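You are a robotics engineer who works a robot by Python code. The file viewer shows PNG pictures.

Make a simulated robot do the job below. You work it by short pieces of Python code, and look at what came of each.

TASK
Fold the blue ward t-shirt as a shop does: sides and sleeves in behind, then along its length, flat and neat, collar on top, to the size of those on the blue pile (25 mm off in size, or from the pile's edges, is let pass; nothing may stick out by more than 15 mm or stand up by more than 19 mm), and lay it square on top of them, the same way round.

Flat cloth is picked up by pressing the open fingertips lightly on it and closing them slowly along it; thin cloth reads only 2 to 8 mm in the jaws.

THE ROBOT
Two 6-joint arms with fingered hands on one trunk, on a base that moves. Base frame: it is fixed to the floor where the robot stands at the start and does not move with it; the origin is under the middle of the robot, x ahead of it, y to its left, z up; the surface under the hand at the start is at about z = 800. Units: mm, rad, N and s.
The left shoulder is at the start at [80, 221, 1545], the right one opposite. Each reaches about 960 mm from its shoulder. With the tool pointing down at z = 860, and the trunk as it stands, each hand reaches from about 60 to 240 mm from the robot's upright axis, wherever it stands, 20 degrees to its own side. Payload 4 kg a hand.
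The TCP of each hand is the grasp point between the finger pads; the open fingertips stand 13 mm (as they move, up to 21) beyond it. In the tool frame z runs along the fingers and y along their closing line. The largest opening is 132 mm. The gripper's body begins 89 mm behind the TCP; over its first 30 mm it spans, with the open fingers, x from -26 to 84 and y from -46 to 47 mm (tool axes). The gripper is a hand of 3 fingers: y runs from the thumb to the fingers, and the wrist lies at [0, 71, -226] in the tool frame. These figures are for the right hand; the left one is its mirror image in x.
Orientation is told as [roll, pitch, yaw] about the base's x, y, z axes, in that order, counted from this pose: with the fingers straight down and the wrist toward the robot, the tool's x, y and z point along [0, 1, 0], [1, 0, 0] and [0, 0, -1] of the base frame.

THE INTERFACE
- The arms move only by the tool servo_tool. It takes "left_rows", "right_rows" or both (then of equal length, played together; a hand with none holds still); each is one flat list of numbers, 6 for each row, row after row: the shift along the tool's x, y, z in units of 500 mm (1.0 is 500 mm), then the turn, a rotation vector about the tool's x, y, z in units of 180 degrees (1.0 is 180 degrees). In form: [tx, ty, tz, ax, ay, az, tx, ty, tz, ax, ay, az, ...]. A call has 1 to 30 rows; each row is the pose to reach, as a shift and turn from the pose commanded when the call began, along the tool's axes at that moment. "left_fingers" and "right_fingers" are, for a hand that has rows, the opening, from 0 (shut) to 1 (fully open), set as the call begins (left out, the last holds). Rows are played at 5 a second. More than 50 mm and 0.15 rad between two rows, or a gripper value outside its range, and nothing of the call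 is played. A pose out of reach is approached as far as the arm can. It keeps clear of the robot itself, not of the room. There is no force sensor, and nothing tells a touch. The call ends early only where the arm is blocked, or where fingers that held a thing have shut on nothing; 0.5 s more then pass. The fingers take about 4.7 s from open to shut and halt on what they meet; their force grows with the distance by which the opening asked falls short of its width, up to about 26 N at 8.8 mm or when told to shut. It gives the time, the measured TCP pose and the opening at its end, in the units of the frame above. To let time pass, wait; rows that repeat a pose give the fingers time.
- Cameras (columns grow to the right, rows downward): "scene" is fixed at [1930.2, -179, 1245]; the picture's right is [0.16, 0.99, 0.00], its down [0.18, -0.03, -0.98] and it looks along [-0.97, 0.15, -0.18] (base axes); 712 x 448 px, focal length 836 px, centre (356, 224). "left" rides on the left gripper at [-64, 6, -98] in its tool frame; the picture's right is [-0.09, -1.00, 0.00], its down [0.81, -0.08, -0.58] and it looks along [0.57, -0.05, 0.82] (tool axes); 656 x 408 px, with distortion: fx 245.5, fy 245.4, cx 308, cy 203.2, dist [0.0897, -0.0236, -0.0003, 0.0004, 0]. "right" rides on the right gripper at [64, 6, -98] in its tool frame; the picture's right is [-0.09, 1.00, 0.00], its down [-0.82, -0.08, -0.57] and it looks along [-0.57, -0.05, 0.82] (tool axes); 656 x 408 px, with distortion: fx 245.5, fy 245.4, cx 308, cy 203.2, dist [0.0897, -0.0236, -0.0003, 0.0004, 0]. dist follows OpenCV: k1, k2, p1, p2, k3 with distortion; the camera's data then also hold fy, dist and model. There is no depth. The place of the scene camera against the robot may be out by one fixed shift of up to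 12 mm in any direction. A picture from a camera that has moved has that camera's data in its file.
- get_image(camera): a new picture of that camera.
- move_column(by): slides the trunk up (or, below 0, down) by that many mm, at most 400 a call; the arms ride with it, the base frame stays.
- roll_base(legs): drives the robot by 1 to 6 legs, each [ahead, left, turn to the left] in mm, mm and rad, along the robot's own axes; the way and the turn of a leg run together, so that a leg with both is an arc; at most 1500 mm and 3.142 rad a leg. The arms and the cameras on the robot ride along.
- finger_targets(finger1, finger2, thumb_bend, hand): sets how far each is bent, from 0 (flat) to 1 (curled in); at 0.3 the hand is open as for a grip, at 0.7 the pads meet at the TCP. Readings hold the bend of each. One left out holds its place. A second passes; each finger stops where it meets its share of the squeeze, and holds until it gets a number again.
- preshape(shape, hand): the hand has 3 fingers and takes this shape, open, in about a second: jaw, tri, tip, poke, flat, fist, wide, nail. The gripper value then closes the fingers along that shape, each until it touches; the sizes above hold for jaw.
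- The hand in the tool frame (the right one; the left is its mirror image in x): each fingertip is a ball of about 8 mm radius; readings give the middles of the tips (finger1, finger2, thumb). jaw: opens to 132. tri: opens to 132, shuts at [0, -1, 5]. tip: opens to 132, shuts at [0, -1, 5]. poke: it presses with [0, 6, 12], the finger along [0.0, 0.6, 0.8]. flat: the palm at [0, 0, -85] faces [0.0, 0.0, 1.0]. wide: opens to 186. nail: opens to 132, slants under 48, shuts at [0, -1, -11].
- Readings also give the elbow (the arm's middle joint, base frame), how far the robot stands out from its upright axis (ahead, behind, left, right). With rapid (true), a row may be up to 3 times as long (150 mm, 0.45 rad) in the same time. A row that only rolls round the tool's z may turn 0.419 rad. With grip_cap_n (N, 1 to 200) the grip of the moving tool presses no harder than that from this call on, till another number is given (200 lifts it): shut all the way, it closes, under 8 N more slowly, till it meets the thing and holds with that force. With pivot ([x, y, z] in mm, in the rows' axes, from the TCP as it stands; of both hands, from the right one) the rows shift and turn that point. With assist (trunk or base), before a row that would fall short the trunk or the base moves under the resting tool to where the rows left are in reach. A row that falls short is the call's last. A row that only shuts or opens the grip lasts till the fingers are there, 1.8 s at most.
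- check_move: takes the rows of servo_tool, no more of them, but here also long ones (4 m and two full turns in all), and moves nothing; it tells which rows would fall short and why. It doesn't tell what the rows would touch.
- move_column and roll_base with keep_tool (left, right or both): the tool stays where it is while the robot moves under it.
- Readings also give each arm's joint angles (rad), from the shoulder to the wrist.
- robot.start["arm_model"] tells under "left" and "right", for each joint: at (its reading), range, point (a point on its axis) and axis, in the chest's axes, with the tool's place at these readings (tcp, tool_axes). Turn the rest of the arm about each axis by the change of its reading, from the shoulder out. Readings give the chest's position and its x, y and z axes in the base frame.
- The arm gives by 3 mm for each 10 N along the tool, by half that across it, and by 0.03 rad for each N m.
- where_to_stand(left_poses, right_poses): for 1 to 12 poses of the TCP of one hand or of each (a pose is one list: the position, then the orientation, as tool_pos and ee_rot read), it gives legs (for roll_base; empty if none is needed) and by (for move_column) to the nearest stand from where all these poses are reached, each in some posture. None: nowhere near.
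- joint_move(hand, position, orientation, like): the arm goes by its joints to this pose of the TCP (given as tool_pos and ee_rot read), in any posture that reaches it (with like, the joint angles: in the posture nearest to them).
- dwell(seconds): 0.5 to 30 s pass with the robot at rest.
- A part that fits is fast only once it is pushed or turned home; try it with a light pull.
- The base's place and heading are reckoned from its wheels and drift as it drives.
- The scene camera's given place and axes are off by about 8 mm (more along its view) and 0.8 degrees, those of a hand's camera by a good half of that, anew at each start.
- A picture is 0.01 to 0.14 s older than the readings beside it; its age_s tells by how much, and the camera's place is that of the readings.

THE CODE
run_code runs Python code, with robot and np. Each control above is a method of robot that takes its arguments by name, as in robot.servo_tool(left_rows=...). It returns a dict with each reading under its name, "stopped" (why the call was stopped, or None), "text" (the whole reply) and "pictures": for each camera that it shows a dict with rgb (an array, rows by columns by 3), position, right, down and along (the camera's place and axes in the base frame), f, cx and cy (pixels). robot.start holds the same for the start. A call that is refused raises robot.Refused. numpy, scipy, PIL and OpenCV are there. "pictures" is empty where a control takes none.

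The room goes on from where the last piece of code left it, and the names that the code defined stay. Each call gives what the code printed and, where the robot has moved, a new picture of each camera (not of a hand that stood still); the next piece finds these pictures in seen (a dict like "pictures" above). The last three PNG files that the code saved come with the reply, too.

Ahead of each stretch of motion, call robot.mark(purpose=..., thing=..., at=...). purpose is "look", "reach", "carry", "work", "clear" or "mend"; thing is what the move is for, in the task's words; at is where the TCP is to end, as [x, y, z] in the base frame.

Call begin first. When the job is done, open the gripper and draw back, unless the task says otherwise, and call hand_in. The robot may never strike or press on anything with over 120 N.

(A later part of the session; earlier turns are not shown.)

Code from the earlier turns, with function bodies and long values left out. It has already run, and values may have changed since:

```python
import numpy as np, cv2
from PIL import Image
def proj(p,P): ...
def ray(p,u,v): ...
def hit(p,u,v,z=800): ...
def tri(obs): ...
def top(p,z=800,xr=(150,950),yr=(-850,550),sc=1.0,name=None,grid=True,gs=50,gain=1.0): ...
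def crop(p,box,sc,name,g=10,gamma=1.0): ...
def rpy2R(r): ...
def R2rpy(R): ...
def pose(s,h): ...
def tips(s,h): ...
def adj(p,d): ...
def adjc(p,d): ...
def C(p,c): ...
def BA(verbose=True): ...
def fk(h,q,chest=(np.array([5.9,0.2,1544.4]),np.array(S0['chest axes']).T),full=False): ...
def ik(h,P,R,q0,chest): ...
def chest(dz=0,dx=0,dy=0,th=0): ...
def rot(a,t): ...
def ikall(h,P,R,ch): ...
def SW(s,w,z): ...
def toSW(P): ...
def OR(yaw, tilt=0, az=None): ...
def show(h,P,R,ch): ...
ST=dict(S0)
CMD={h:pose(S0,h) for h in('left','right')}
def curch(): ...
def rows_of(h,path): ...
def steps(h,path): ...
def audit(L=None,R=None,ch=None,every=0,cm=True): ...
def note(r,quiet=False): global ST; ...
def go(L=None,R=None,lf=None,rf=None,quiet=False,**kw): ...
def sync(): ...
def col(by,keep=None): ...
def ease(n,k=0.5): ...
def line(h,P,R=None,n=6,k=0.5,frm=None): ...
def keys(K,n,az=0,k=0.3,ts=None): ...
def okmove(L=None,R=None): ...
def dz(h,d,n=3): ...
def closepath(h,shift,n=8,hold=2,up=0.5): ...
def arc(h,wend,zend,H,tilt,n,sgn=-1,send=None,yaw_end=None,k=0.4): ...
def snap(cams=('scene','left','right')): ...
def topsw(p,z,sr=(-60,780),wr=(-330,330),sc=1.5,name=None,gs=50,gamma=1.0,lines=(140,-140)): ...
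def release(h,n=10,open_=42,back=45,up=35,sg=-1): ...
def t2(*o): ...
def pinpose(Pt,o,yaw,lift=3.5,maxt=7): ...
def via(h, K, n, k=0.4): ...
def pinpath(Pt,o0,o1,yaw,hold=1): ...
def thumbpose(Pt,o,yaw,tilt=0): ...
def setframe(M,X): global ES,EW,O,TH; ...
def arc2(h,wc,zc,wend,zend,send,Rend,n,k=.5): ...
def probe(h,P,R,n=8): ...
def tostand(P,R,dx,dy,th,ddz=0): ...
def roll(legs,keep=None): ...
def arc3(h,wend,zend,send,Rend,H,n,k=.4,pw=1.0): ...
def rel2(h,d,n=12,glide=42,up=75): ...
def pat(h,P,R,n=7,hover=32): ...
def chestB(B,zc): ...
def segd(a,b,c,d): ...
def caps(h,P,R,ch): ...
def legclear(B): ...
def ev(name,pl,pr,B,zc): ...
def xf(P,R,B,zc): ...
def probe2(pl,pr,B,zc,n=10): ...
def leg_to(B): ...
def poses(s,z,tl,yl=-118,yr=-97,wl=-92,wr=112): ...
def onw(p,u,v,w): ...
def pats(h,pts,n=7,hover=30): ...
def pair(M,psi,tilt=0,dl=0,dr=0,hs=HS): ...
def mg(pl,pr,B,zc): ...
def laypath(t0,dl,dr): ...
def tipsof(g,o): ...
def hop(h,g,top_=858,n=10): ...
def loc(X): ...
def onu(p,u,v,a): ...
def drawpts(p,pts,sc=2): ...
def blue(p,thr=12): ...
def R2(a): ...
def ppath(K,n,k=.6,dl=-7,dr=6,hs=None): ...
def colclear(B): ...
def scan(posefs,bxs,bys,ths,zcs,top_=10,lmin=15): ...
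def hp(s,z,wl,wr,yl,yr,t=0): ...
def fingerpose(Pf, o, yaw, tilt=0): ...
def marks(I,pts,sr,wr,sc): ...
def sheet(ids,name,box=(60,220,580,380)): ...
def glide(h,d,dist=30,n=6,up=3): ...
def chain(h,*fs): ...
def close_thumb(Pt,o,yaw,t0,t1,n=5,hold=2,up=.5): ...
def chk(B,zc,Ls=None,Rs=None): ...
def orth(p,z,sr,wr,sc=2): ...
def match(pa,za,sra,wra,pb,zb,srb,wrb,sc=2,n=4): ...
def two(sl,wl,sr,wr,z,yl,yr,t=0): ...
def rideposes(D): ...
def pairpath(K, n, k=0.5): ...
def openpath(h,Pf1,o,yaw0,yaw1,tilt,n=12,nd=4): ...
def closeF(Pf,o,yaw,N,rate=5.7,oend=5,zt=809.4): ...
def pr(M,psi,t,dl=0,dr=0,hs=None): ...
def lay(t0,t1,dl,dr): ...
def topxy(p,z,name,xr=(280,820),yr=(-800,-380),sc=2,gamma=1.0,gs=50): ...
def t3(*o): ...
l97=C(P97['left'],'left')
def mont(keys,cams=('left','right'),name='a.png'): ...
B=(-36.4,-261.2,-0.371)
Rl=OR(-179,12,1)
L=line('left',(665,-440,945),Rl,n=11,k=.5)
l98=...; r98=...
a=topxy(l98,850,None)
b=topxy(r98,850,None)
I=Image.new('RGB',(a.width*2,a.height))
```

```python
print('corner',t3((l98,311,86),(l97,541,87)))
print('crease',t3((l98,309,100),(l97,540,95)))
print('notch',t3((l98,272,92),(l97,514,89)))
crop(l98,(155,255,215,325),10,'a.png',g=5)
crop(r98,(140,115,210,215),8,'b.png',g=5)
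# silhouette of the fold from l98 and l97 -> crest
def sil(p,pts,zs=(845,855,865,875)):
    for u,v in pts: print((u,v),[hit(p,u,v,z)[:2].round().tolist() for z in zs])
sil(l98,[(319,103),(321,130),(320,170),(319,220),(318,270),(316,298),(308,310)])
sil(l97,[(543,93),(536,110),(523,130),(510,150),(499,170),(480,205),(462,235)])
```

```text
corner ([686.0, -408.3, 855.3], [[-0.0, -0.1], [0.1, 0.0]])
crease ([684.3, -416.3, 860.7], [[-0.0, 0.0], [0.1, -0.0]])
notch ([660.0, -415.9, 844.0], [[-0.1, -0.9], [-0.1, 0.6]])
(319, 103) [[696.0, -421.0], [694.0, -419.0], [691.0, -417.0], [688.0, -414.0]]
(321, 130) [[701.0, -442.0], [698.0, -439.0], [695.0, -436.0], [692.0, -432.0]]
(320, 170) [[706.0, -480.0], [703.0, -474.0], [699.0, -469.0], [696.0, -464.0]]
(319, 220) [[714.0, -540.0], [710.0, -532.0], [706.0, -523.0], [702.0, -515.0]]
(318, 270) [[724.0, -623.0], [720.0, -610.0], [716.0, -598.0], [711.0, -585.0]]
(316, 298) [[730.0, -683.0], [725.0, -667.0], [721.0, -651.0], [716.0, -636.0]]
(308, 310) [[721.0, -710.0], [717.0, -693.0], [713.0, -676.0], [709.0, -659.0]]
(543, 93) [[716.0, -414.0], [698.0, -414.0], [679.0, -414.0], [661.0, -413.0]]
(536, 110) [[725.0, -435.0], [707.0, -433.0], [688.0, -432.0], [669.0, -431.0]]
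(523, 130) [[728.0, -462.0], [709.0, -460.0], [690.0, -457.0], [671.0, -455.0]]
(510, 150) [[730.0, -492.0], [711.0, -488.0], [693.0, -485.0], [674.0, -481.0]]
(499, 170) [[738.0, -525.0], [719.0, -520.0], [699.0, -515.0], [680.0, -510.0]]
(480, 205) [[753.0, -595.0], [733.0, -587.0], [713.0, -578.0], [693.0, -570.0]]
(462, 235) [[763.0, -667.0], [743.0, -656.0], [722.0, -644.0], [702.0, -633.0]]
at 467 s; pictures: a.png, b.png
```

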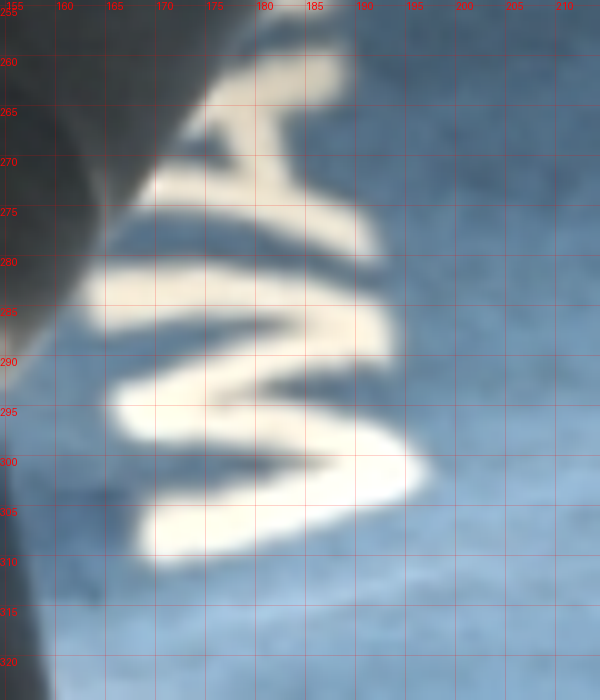

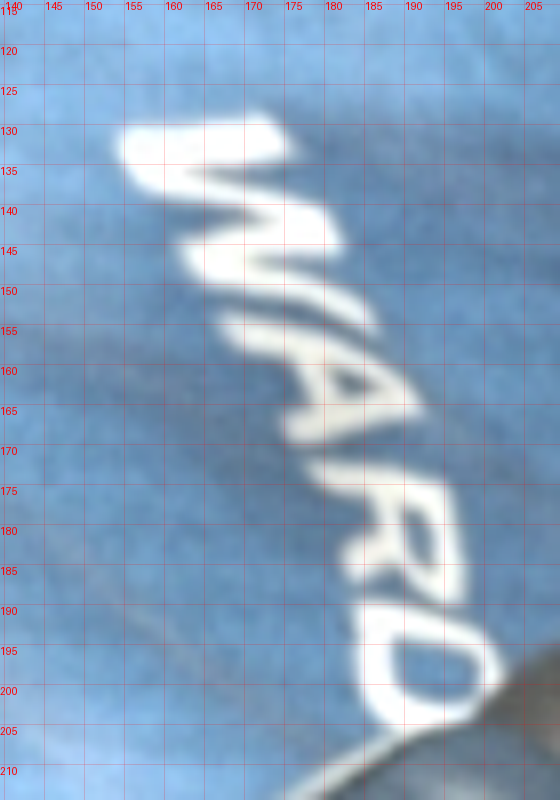

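```python
print('W',t3((l98,196,301),(r98,155,133)),t3((l98,169,308),(r98,174,132)),t3((l98,188,262),(r98,176,168)))
Rg=OR(-176,0)
L=via('left',[(np.array([683.5,-446.5,885]),Rg),(np.array([684,-447,852.]),Rg)],8,k=.8)
if okmove(L=L):
    robot.mark(purpose='reach',thing='left corner of the folded t-shirt',at=[684,-447,852])
    go(L=L,lf=48)
    P99=snap();l99=C(P99['left'],'left')
    crop(P99['scene'],(0,265,110,380),8,'c.png',g=10,gamma=0.8)
```

```text
W ([585.9, -623.4, 868.1], [[0.6, 0.5], [0.8, 0.3]]) ([559.6, -630.1, 867.0], [[0.3, 0.3], [0.4, 0.2]]) ([582.9, -573.9, 858.2], [[0.1, 0.1], [0.1, 0.0]])
t 469.6 stopped None chest [-34.2, -263.4, 1373.3] base [-36.4, -261.2, -0.371]
  left [ 684.1 -447.1  851.1] err [ 0.1 -0.1 -0.9] [ 0.003  0.002 -0.003] w 48.0 tips [[32.6, 5.0], [31.7, 4.8], [-33.1, 3.5]] low [838.2 838.3 839.5]
  right [ 362.2 -683.4  985.5] err [-0.2  0.1 -0.6] [0. 0. 0.] w 32.9 tips [[24.1, 5.2], [23.5, 5.4], [-25.0, 4.3]] low [964.8 964.2 981.9]
at 470 s; pictures: scene, left, c.png
```

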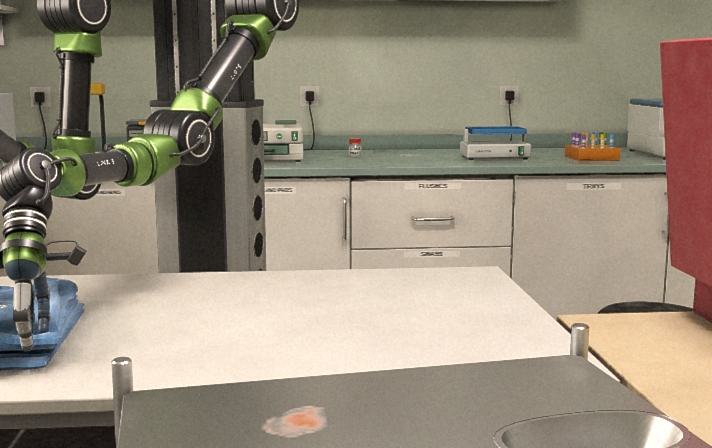

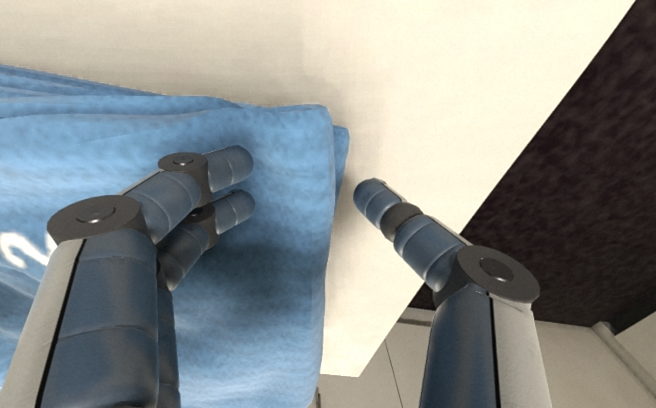

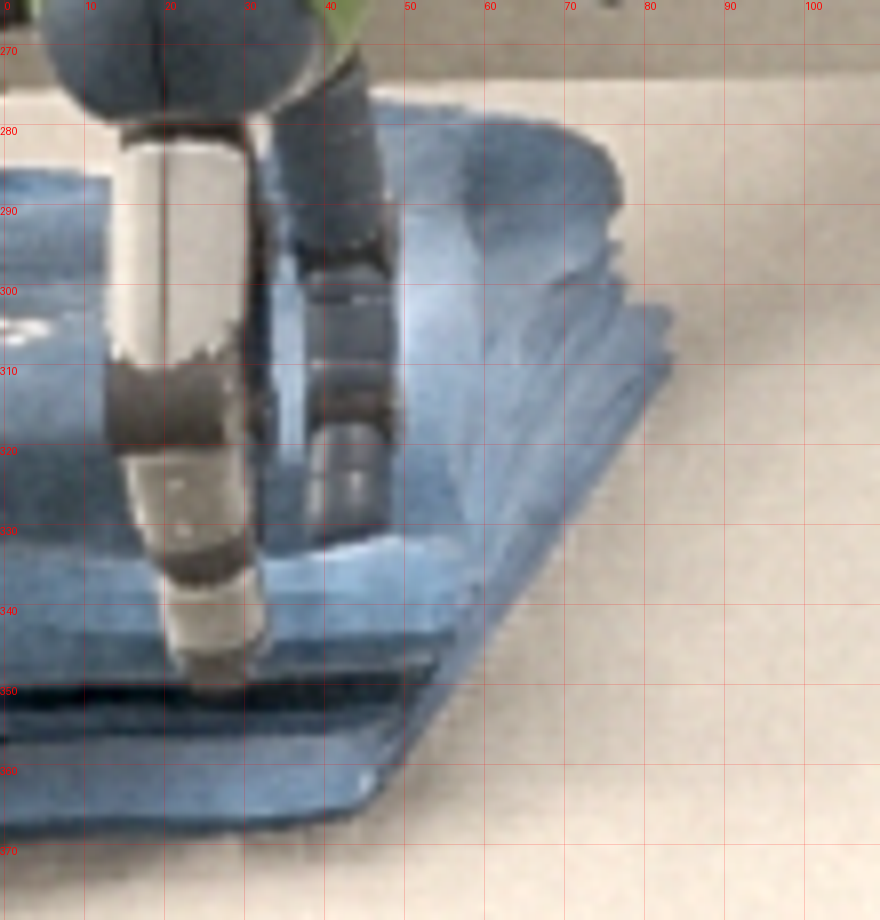

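```python
robot.mark(purpose='work',thing='left corner of the folded t-shirt (square it on the pile)',at=[715,-452,880])
L=closepath('left',12,n=8,hold=2,up=0)
if okmove(L=L):
    go(L=L,lf=0)
    P100=snap()
    crop(P100['scene'],(0,265,110,380),8,'c.png',g=10,gamma=0.8)
```

```text
t 472.3 stopped None chest [-34.4, -263.4, 1373.3] base [-36.4, -261.2, -0.371]
  left [ 672.3 -448.5  851.2] err [ 0.3 -0.7 -0.8] [ 0.003  0.002 -0.003] w 0.0 tips [[4.9, 5.8], [5.0, 6.3], [-11.3, 4.6]] low [837.4 836.9 838.6]
  right [ 362.1 -683.4  985.5] err [-0.3  0.1 -0.6] [0. 0. 0.] w 32.9 tips [[24.1, 5.2], [23.5, 5.4], [-25.0, 4.3]] low [964.8 964.2 981.9]
at 474 s; pictures: scene, left, c.png
```

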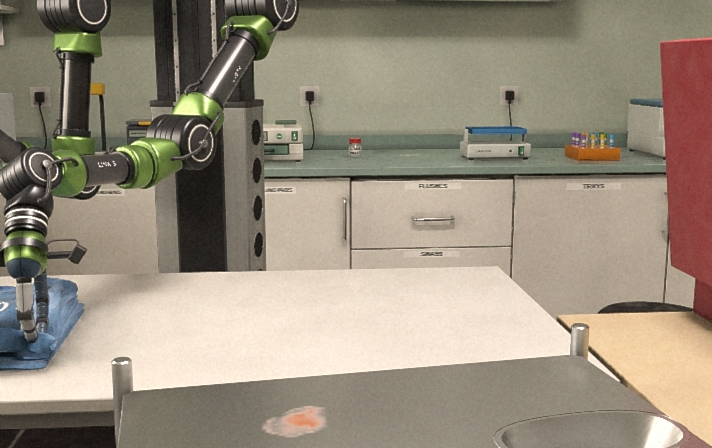

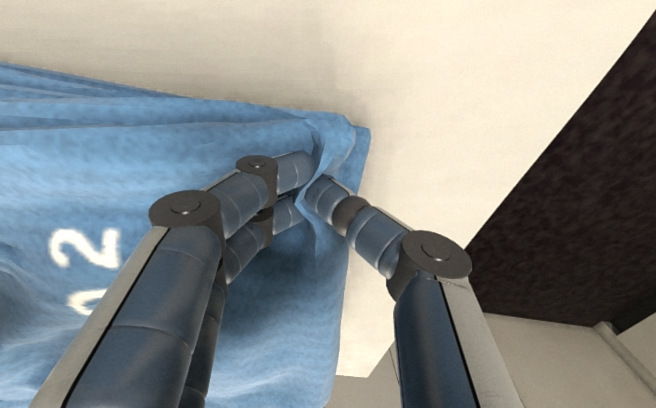

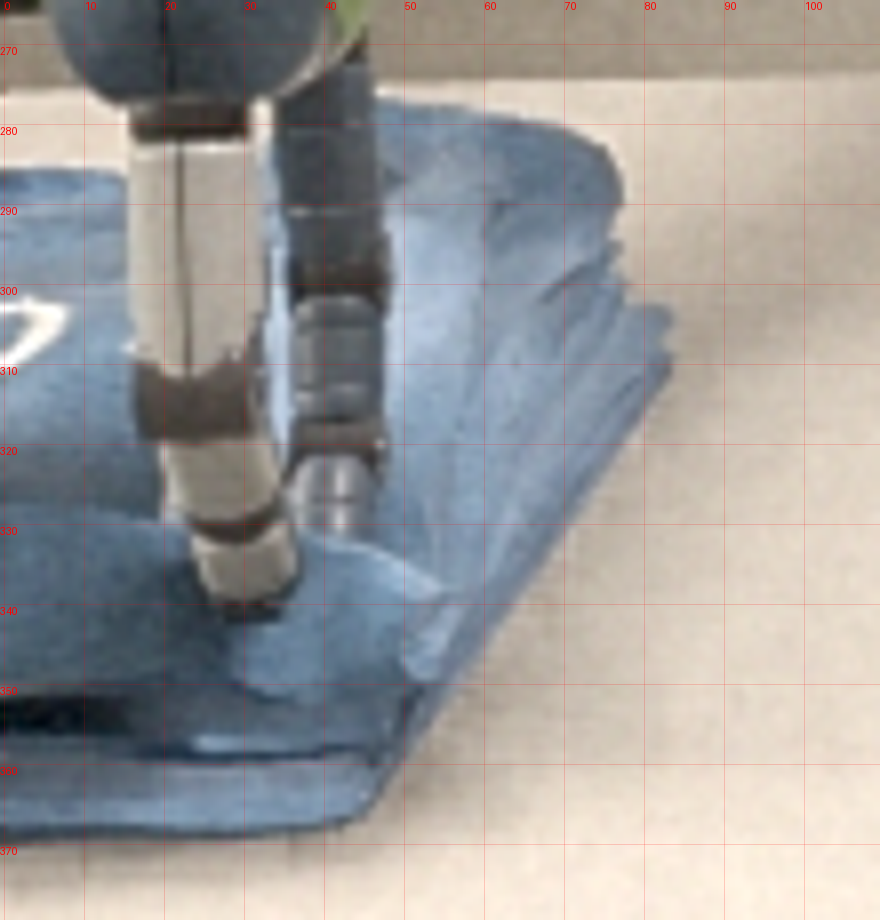

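```python
R1=OR(-177,8,3)
L=via('left',[(np.array([680,-449,872.]),OR(-176,2,4)),(np.array([720,-454,888.]),R1)],9,k=.6)
if okmove(L=L):
    go(L=L)
    P101=snap();l101=C(P101['left'],'left');r101=C(P101['right'],'right')
    crop(P101['scene'],(0,265,110,380),8,'c.png',g=10,gamma=0.8)
    a=topxy(r98,850,None);b=topxy(r101,850,None)
    I=Image.new('RGB',(a.width*2,a.height));I.paste(a,(0,0));I.paste(b,(a.width,0));I.save('a.png')
```

```text
t 480.4 stopped None chest [-34.0, -263.5, 1373.3] base [-36.4, -261.2, -0.371]
  left [ 720.3 -454.4  886.1] err [ 0.3 -0.4 -1.9] [ 0.002 -0.001 -0.003] w 0.0 tips [[4.9, 5.8], [5.0, 6.3], [-7.5, 4.6]] low [871.7 871.1 874.6]
  right [ 362.2 -683.4  985.4] err [-0.2  0.1 -0.7] [0. 0. 0.] w 32.9 tips [[24.1, 5.2], [23.5, 5.4], [-25.0, 4.3]] low [964.7 964.1 981.8]
at 481 s; pictures: scene, left, c.png, a.png
```

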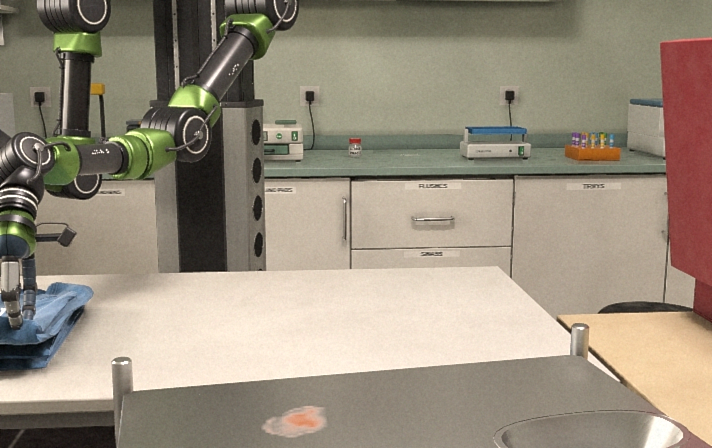

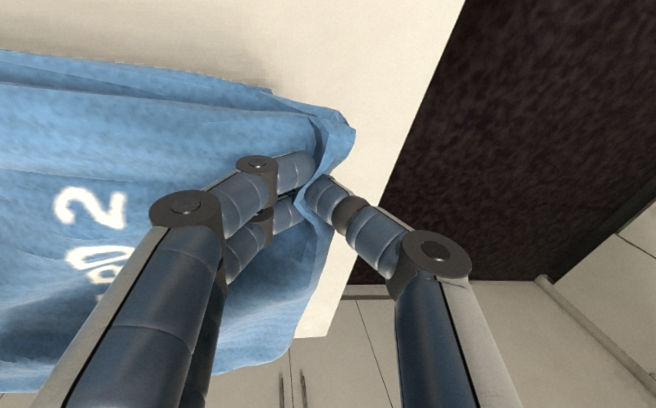

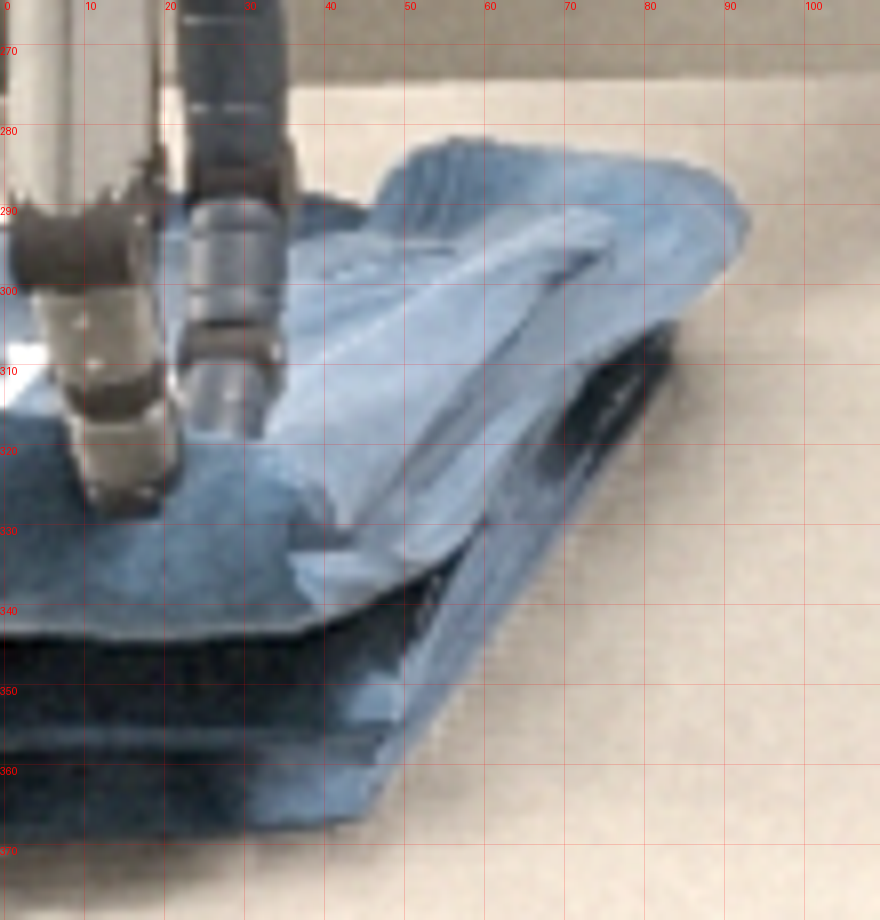

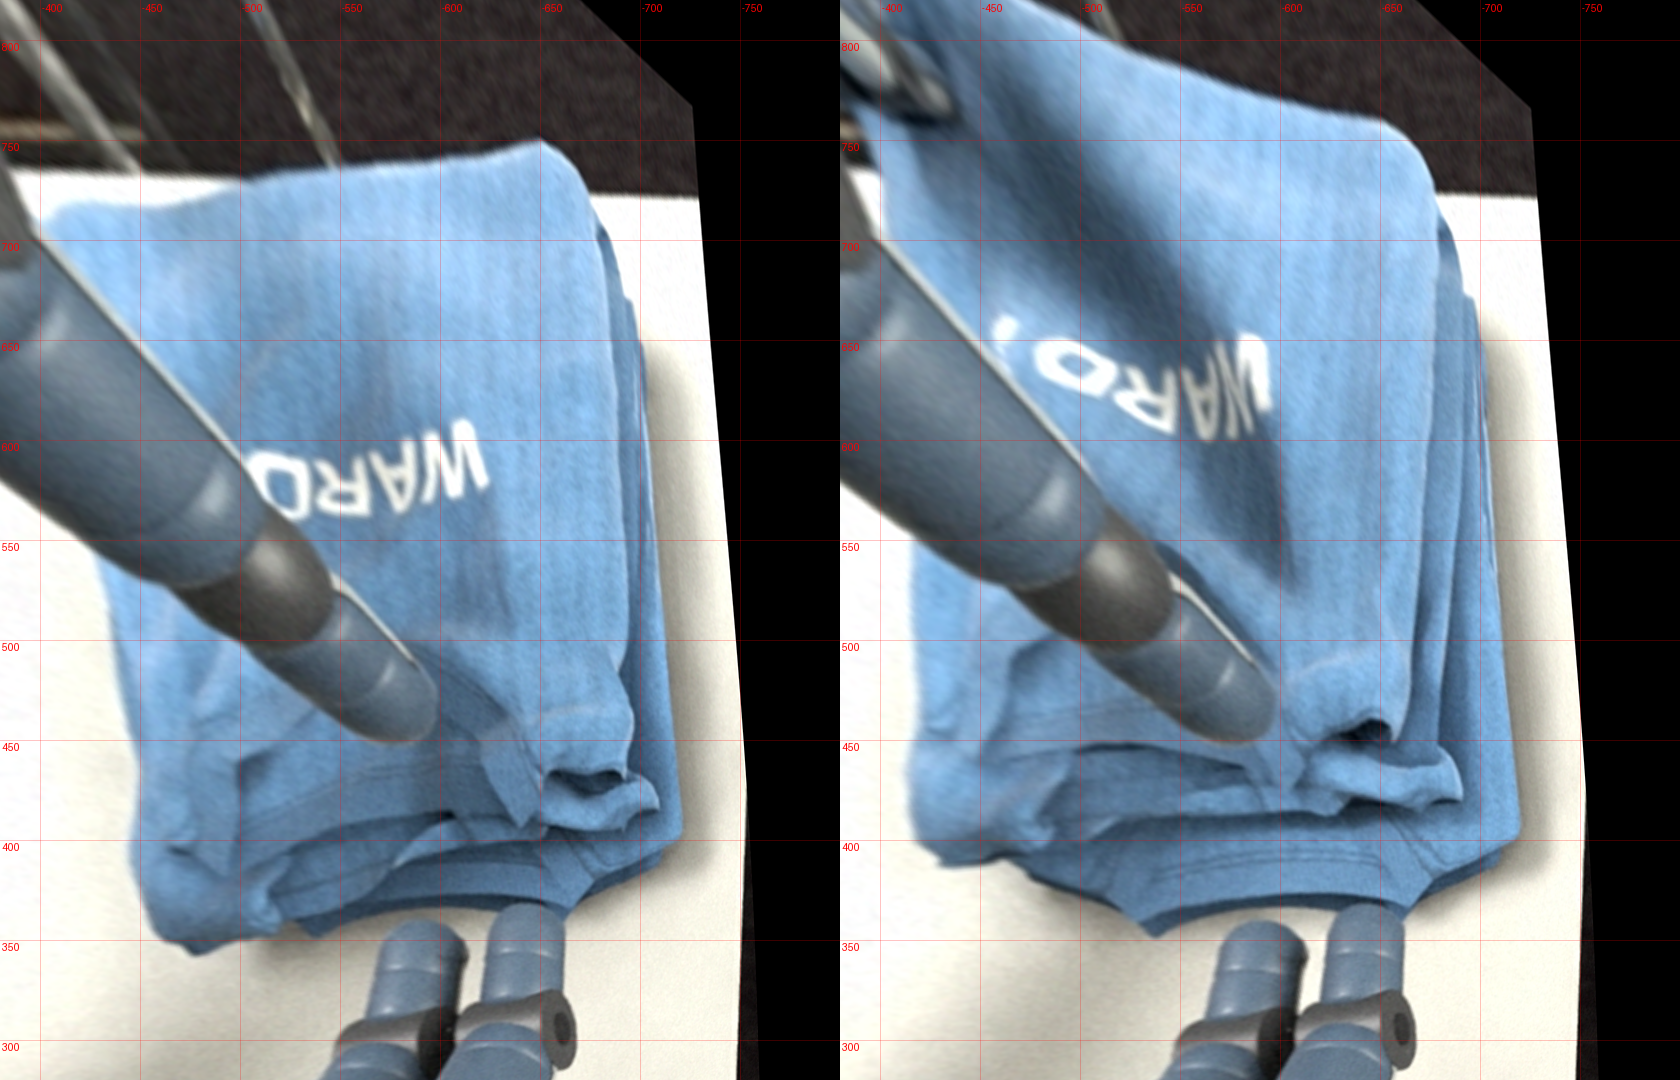

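```python
R1b=OR(-177,4,3)
L=line('left',(717,-456,855),R1b,n=5,k=.7)
if okmove(L=L):
    go(L=L,quiet=True)
    robot.mark(purpose='clear',thing='left corner of the folded t-shirt',at=[705,-456,905])
    p,R=CMD['left']
    L=[(p+[0,0,0.5],R),(p+[0,0,1],R),(p+[0,0,2],R),(p+[-0.5,0,5],R),(p+[-1,0,12],R),(p+[-2,0,24],R),(p+[-6,0,40],R),(p+[-14,0,55],R)]
    if okmove(L=L):
        go(L=L,lf=34)
    P102=snap();l102=C(P102['left'],'left');r102=C(P102['right'],'right')
    crop(P102['scene'],(0,265,110,380),8,'c.png',g=10,gamma=0.8)
    a=topxy(l102,850,None);b=topxy(r102,850,None)
    I=Image.new('RGB',(a.width*2,a.height));I.paste(a,(0,0));I.paste(b,(a.width,0));I.save('a.png')
```

```text
t 485.5 stopped None chest [-33.8, -263.5, 1373.3] base [-36.4, -261.2, -0.371]
  left [ 703.4 -456.5  908.2] err [ 0.4 -0.5 -1.8] [ 0.004  0.    -0.004] w 34.5 tips [[25.2, 6.1], [23.8, 4.6], [-26.0, 4.0]] low [892.4 893.9 898. ]
  right [ 362.5 -683.5  985.3] err [ 0.1  0.  -0.8] [0. 0. 0.] w 32.9 tips [[24.1, 5.2], [23.5, 5.4], [-25.0, 4.3]] low [964.6 964.  981.7]
at 486 s; pictures: scene, left, c.png, a.png
```

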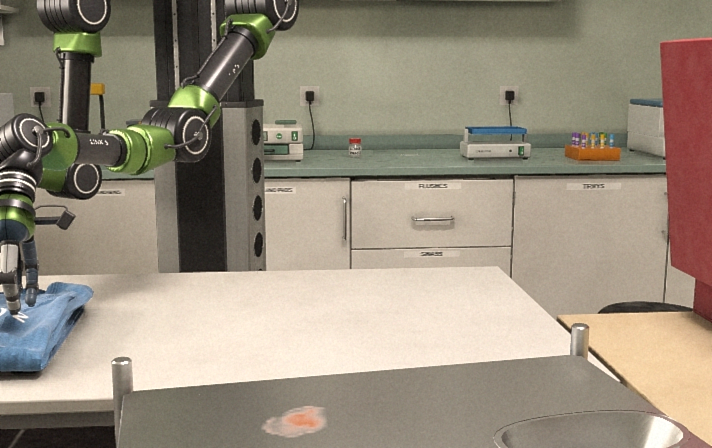

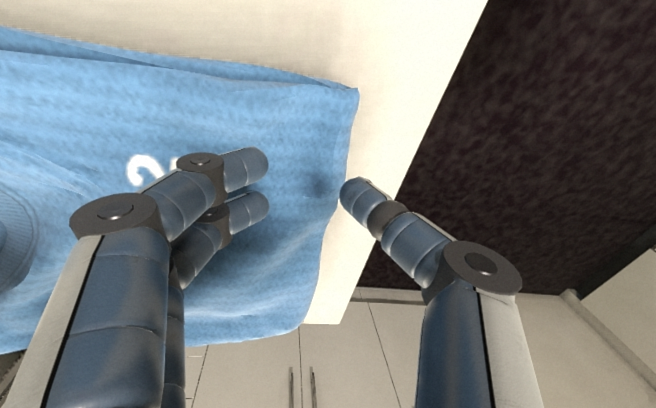

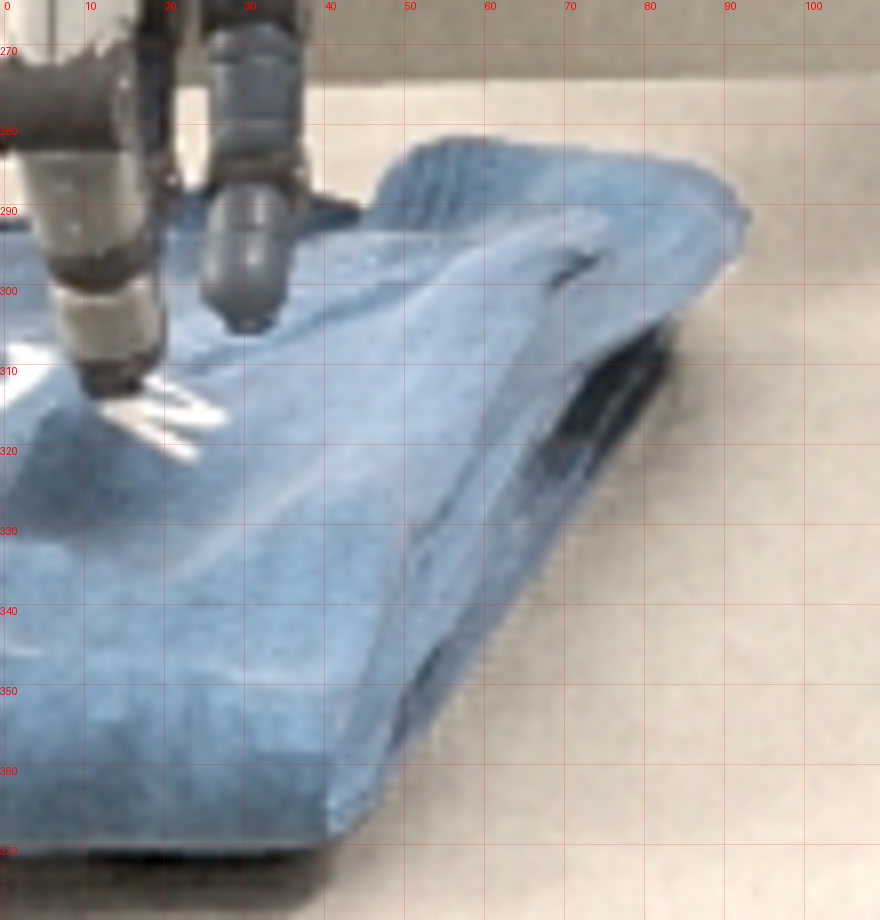

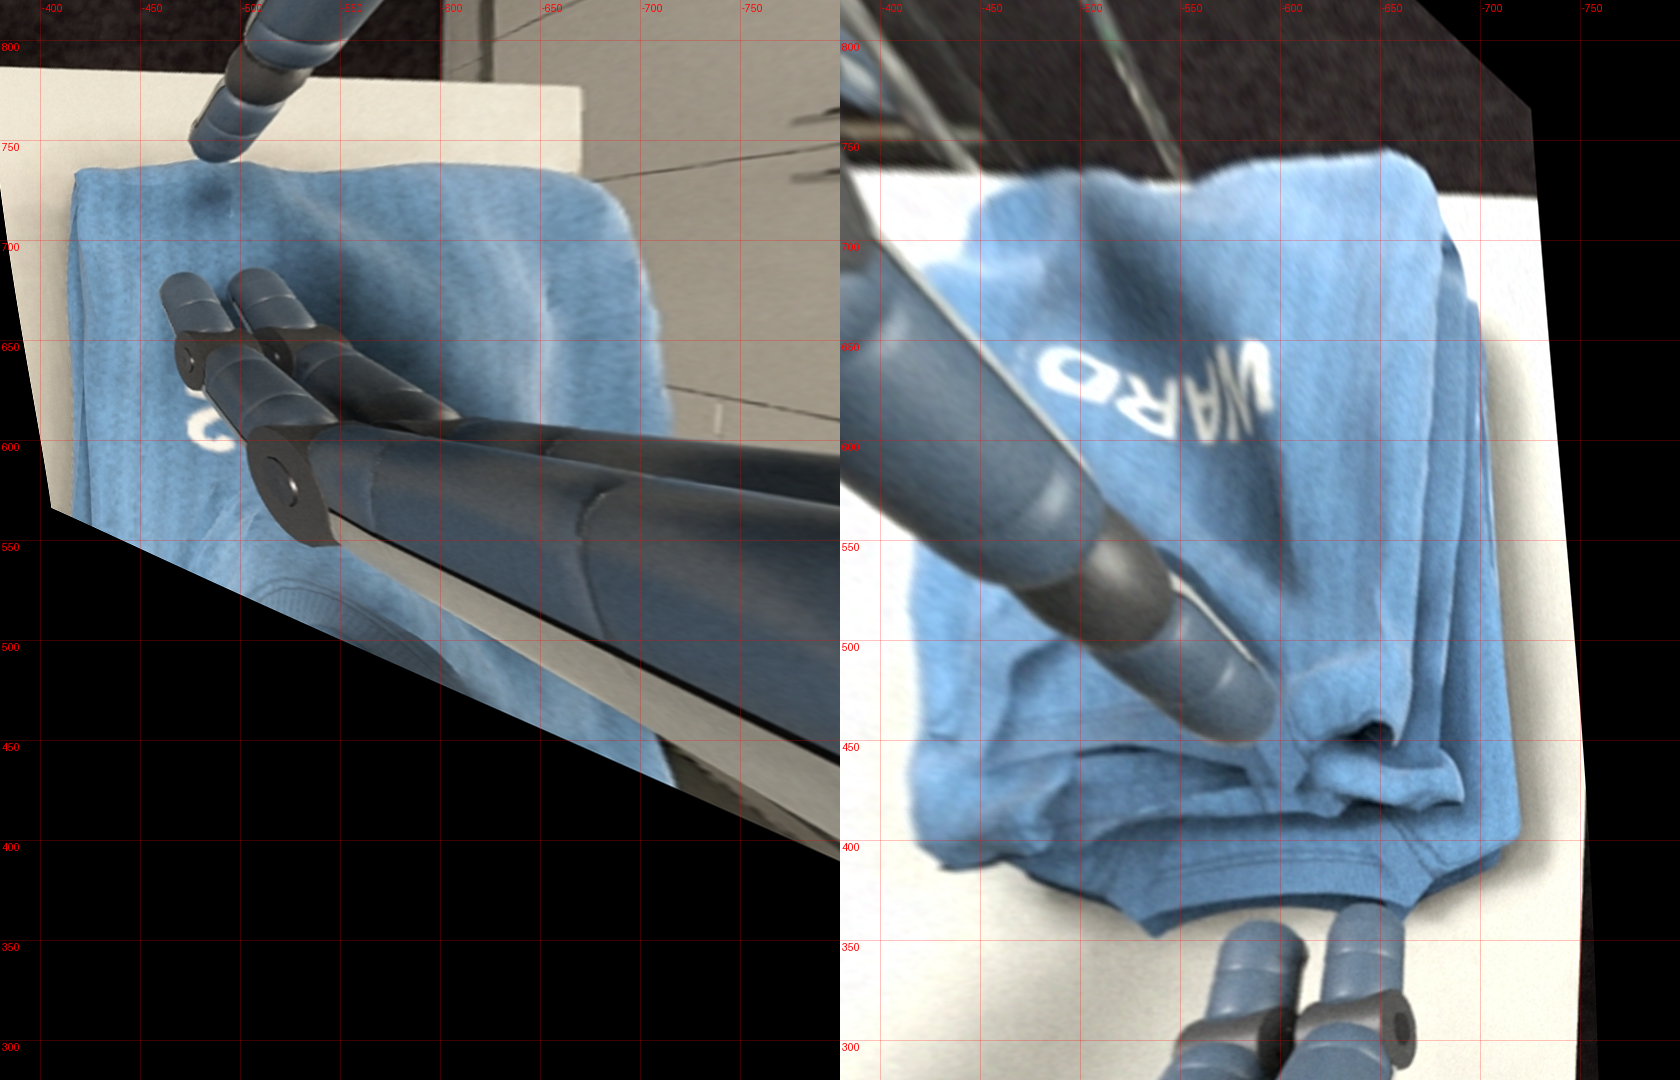

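```python
Rl=OR(-180,5,0);Rr=OR(-172,5,8)
L=via('left',[(np.array([640,-455,932.]),OR(-178,5,2)),(np.array([425,-452,935.]),Rl)],10,k=.6)
Rr_=line('right',(425,-662,938),Rr,n=10,k=.5)
print(mg(L[-1],Rr_[-1],B,1373))
if okmove(L=L,R=Rr_):
    robot.mark(purpose='reach',thing='shoulders of the folded t-shirt',at=[425,-452,935])
    go(L=L,R=Rr_,lf=60,rf=60)
    P103=snap();l103=C(P103['left'],'left');r103=C(P103['right'],'right')
    Image.fromarray(np.vstack([P103['left']['rgb'],P103['right']['rgb']])).resize((1312,1632),Image.BICUBIC).save('a.png')
    a=topxy(l103,850,None,xr=(330,600),yr=(-740,-390),sc=3);b=topxy(r103,850,None,xr=(330,600),yr=(-740,-390),sc=3)
    I=Image.new('RGB',(a.width,a.height*2));I.paste(a,(0,0));I.paste(b,(0,a.height));I.save('b.png')
```

```text
(np.float64(0.38034293388859775), np.float64(0.3504108177056562), np.float64(86.88188079388513))
t 488.1 stopped None chest [-34.9, -263.1, 1373.3] base [-36.4, -261.2, -0.371]
  left [ 425.3 -451.1  934. ] err [ 0.3  0.9 -1. ] [-0.002  0.    -0.002] w 59.5 tips [[39.0, 5.8], [37.3, 5.2], [-38.7, 4.1]] low [916.8 917.6 925.3]
  right [ 424.6 -661.8  936.9] err [-0.4  0.2 -1.1] [-0.003 -0.002 -0.   ] w 59.4 tips [[37.9, 4.8], [37.8, 5.0], [-39.0, 3.6]] low [920.8 920.5 928.8]
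at 488 s; pictures: scene, right, left, a.png, b.png
```

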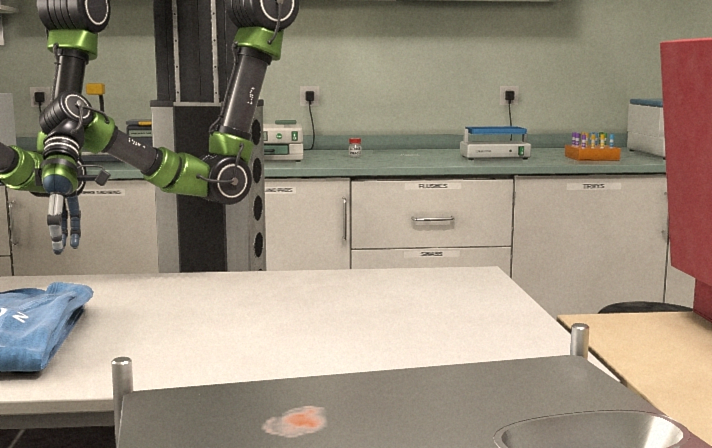

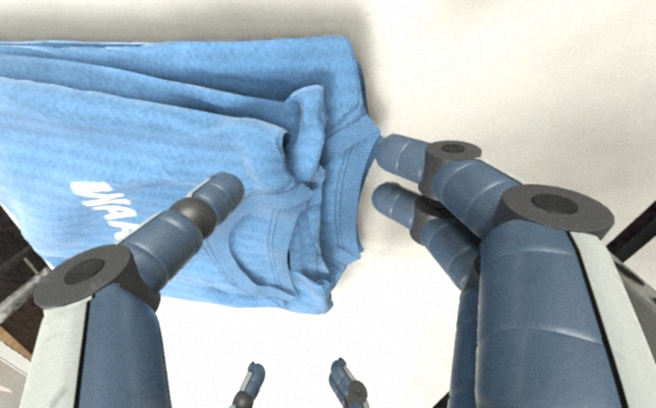

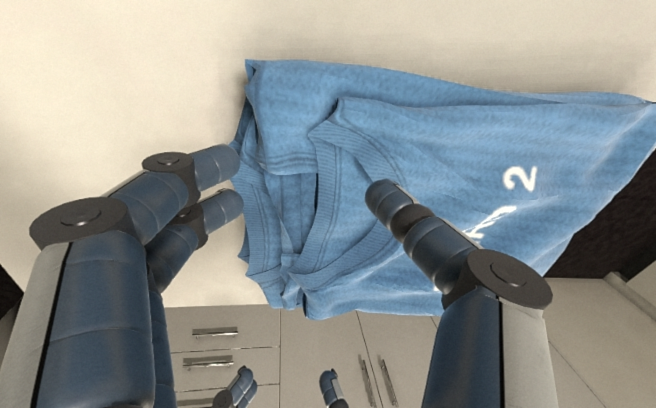

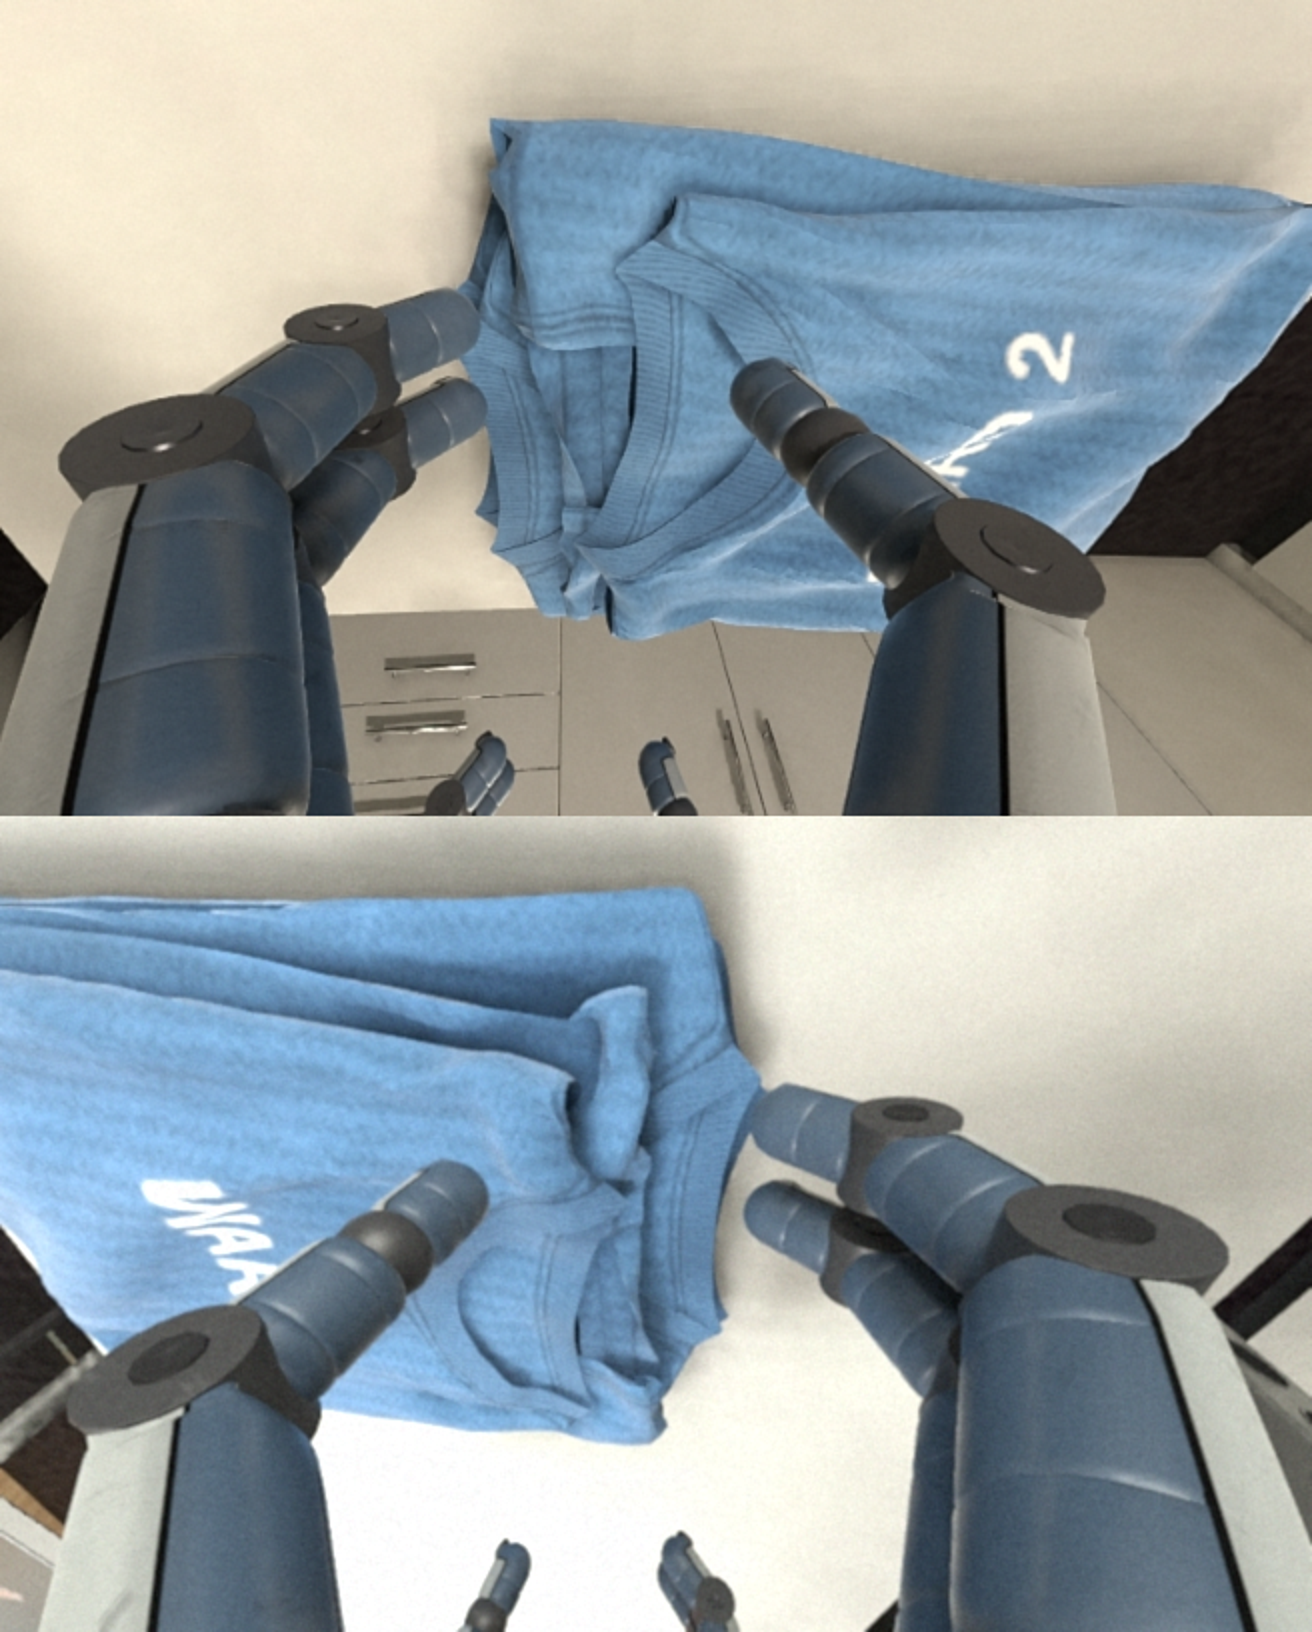

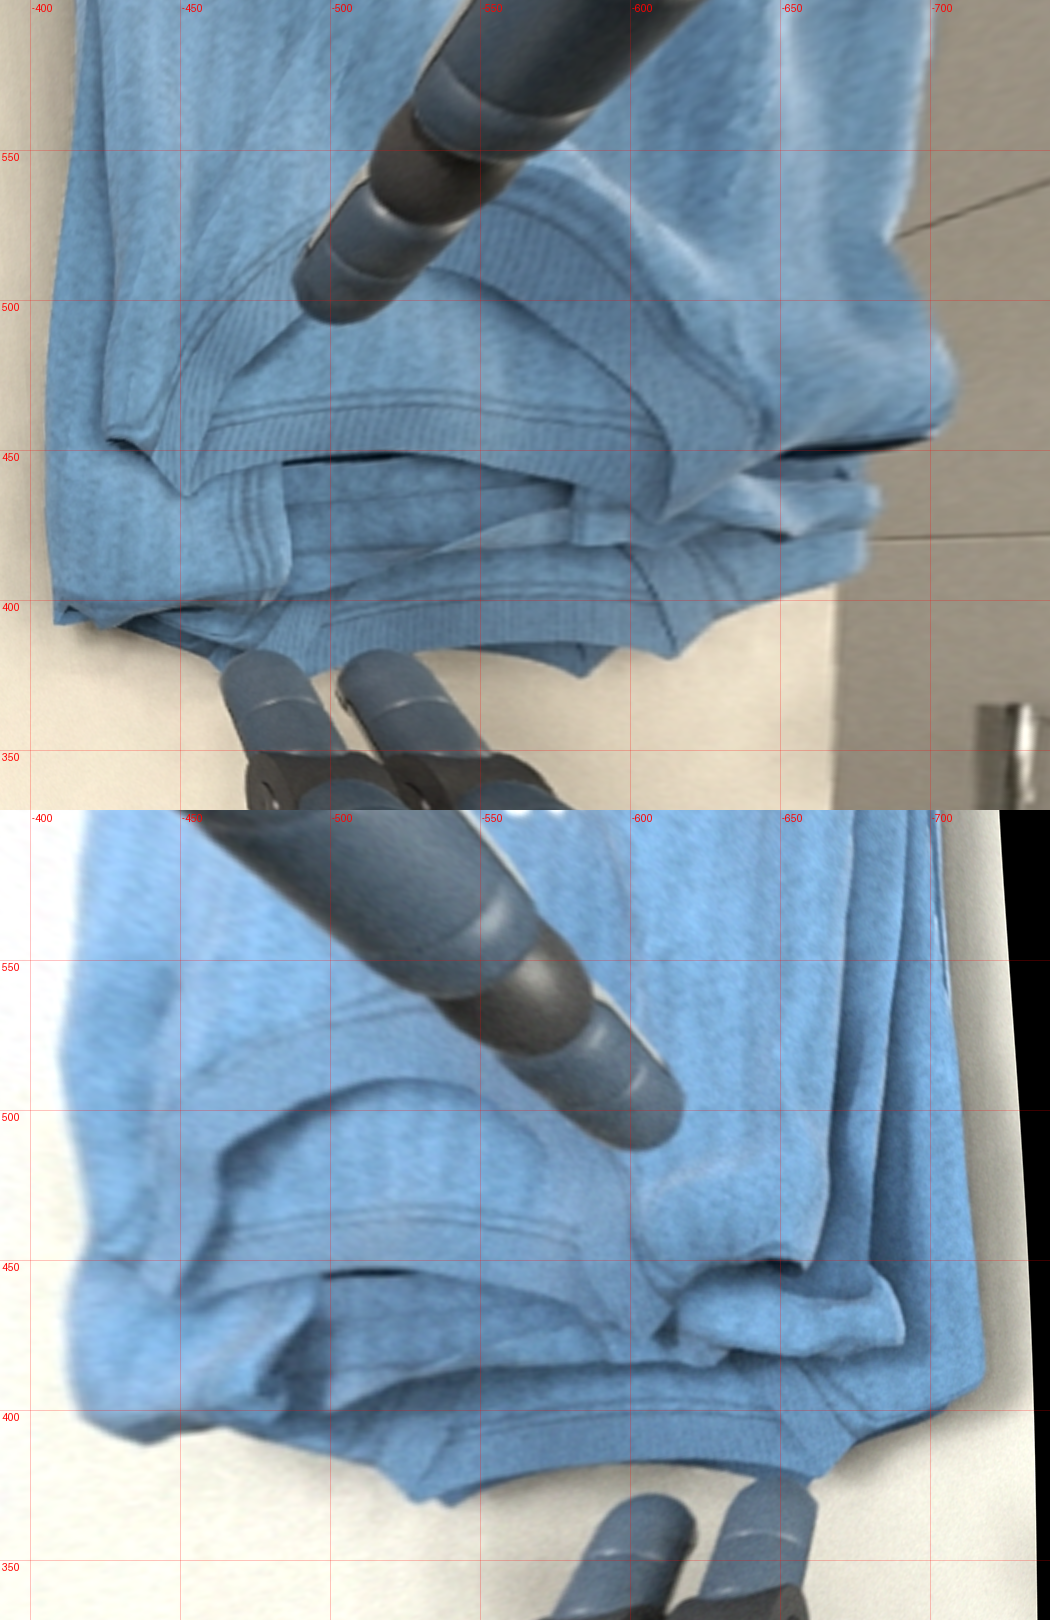

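```python
crop(l103,(232,50,382,325),6,'a.png',g=10,gamma=0.8)
crop(r103,(230,50,380,325),6,'b.png',g=10,gamma=1.4)
crop(r102,(230,70,360,285),6,'c.png',g=10,gamma=1.4)
```

```text
at 488 s; pictures: a.png, b.png, c.png
```

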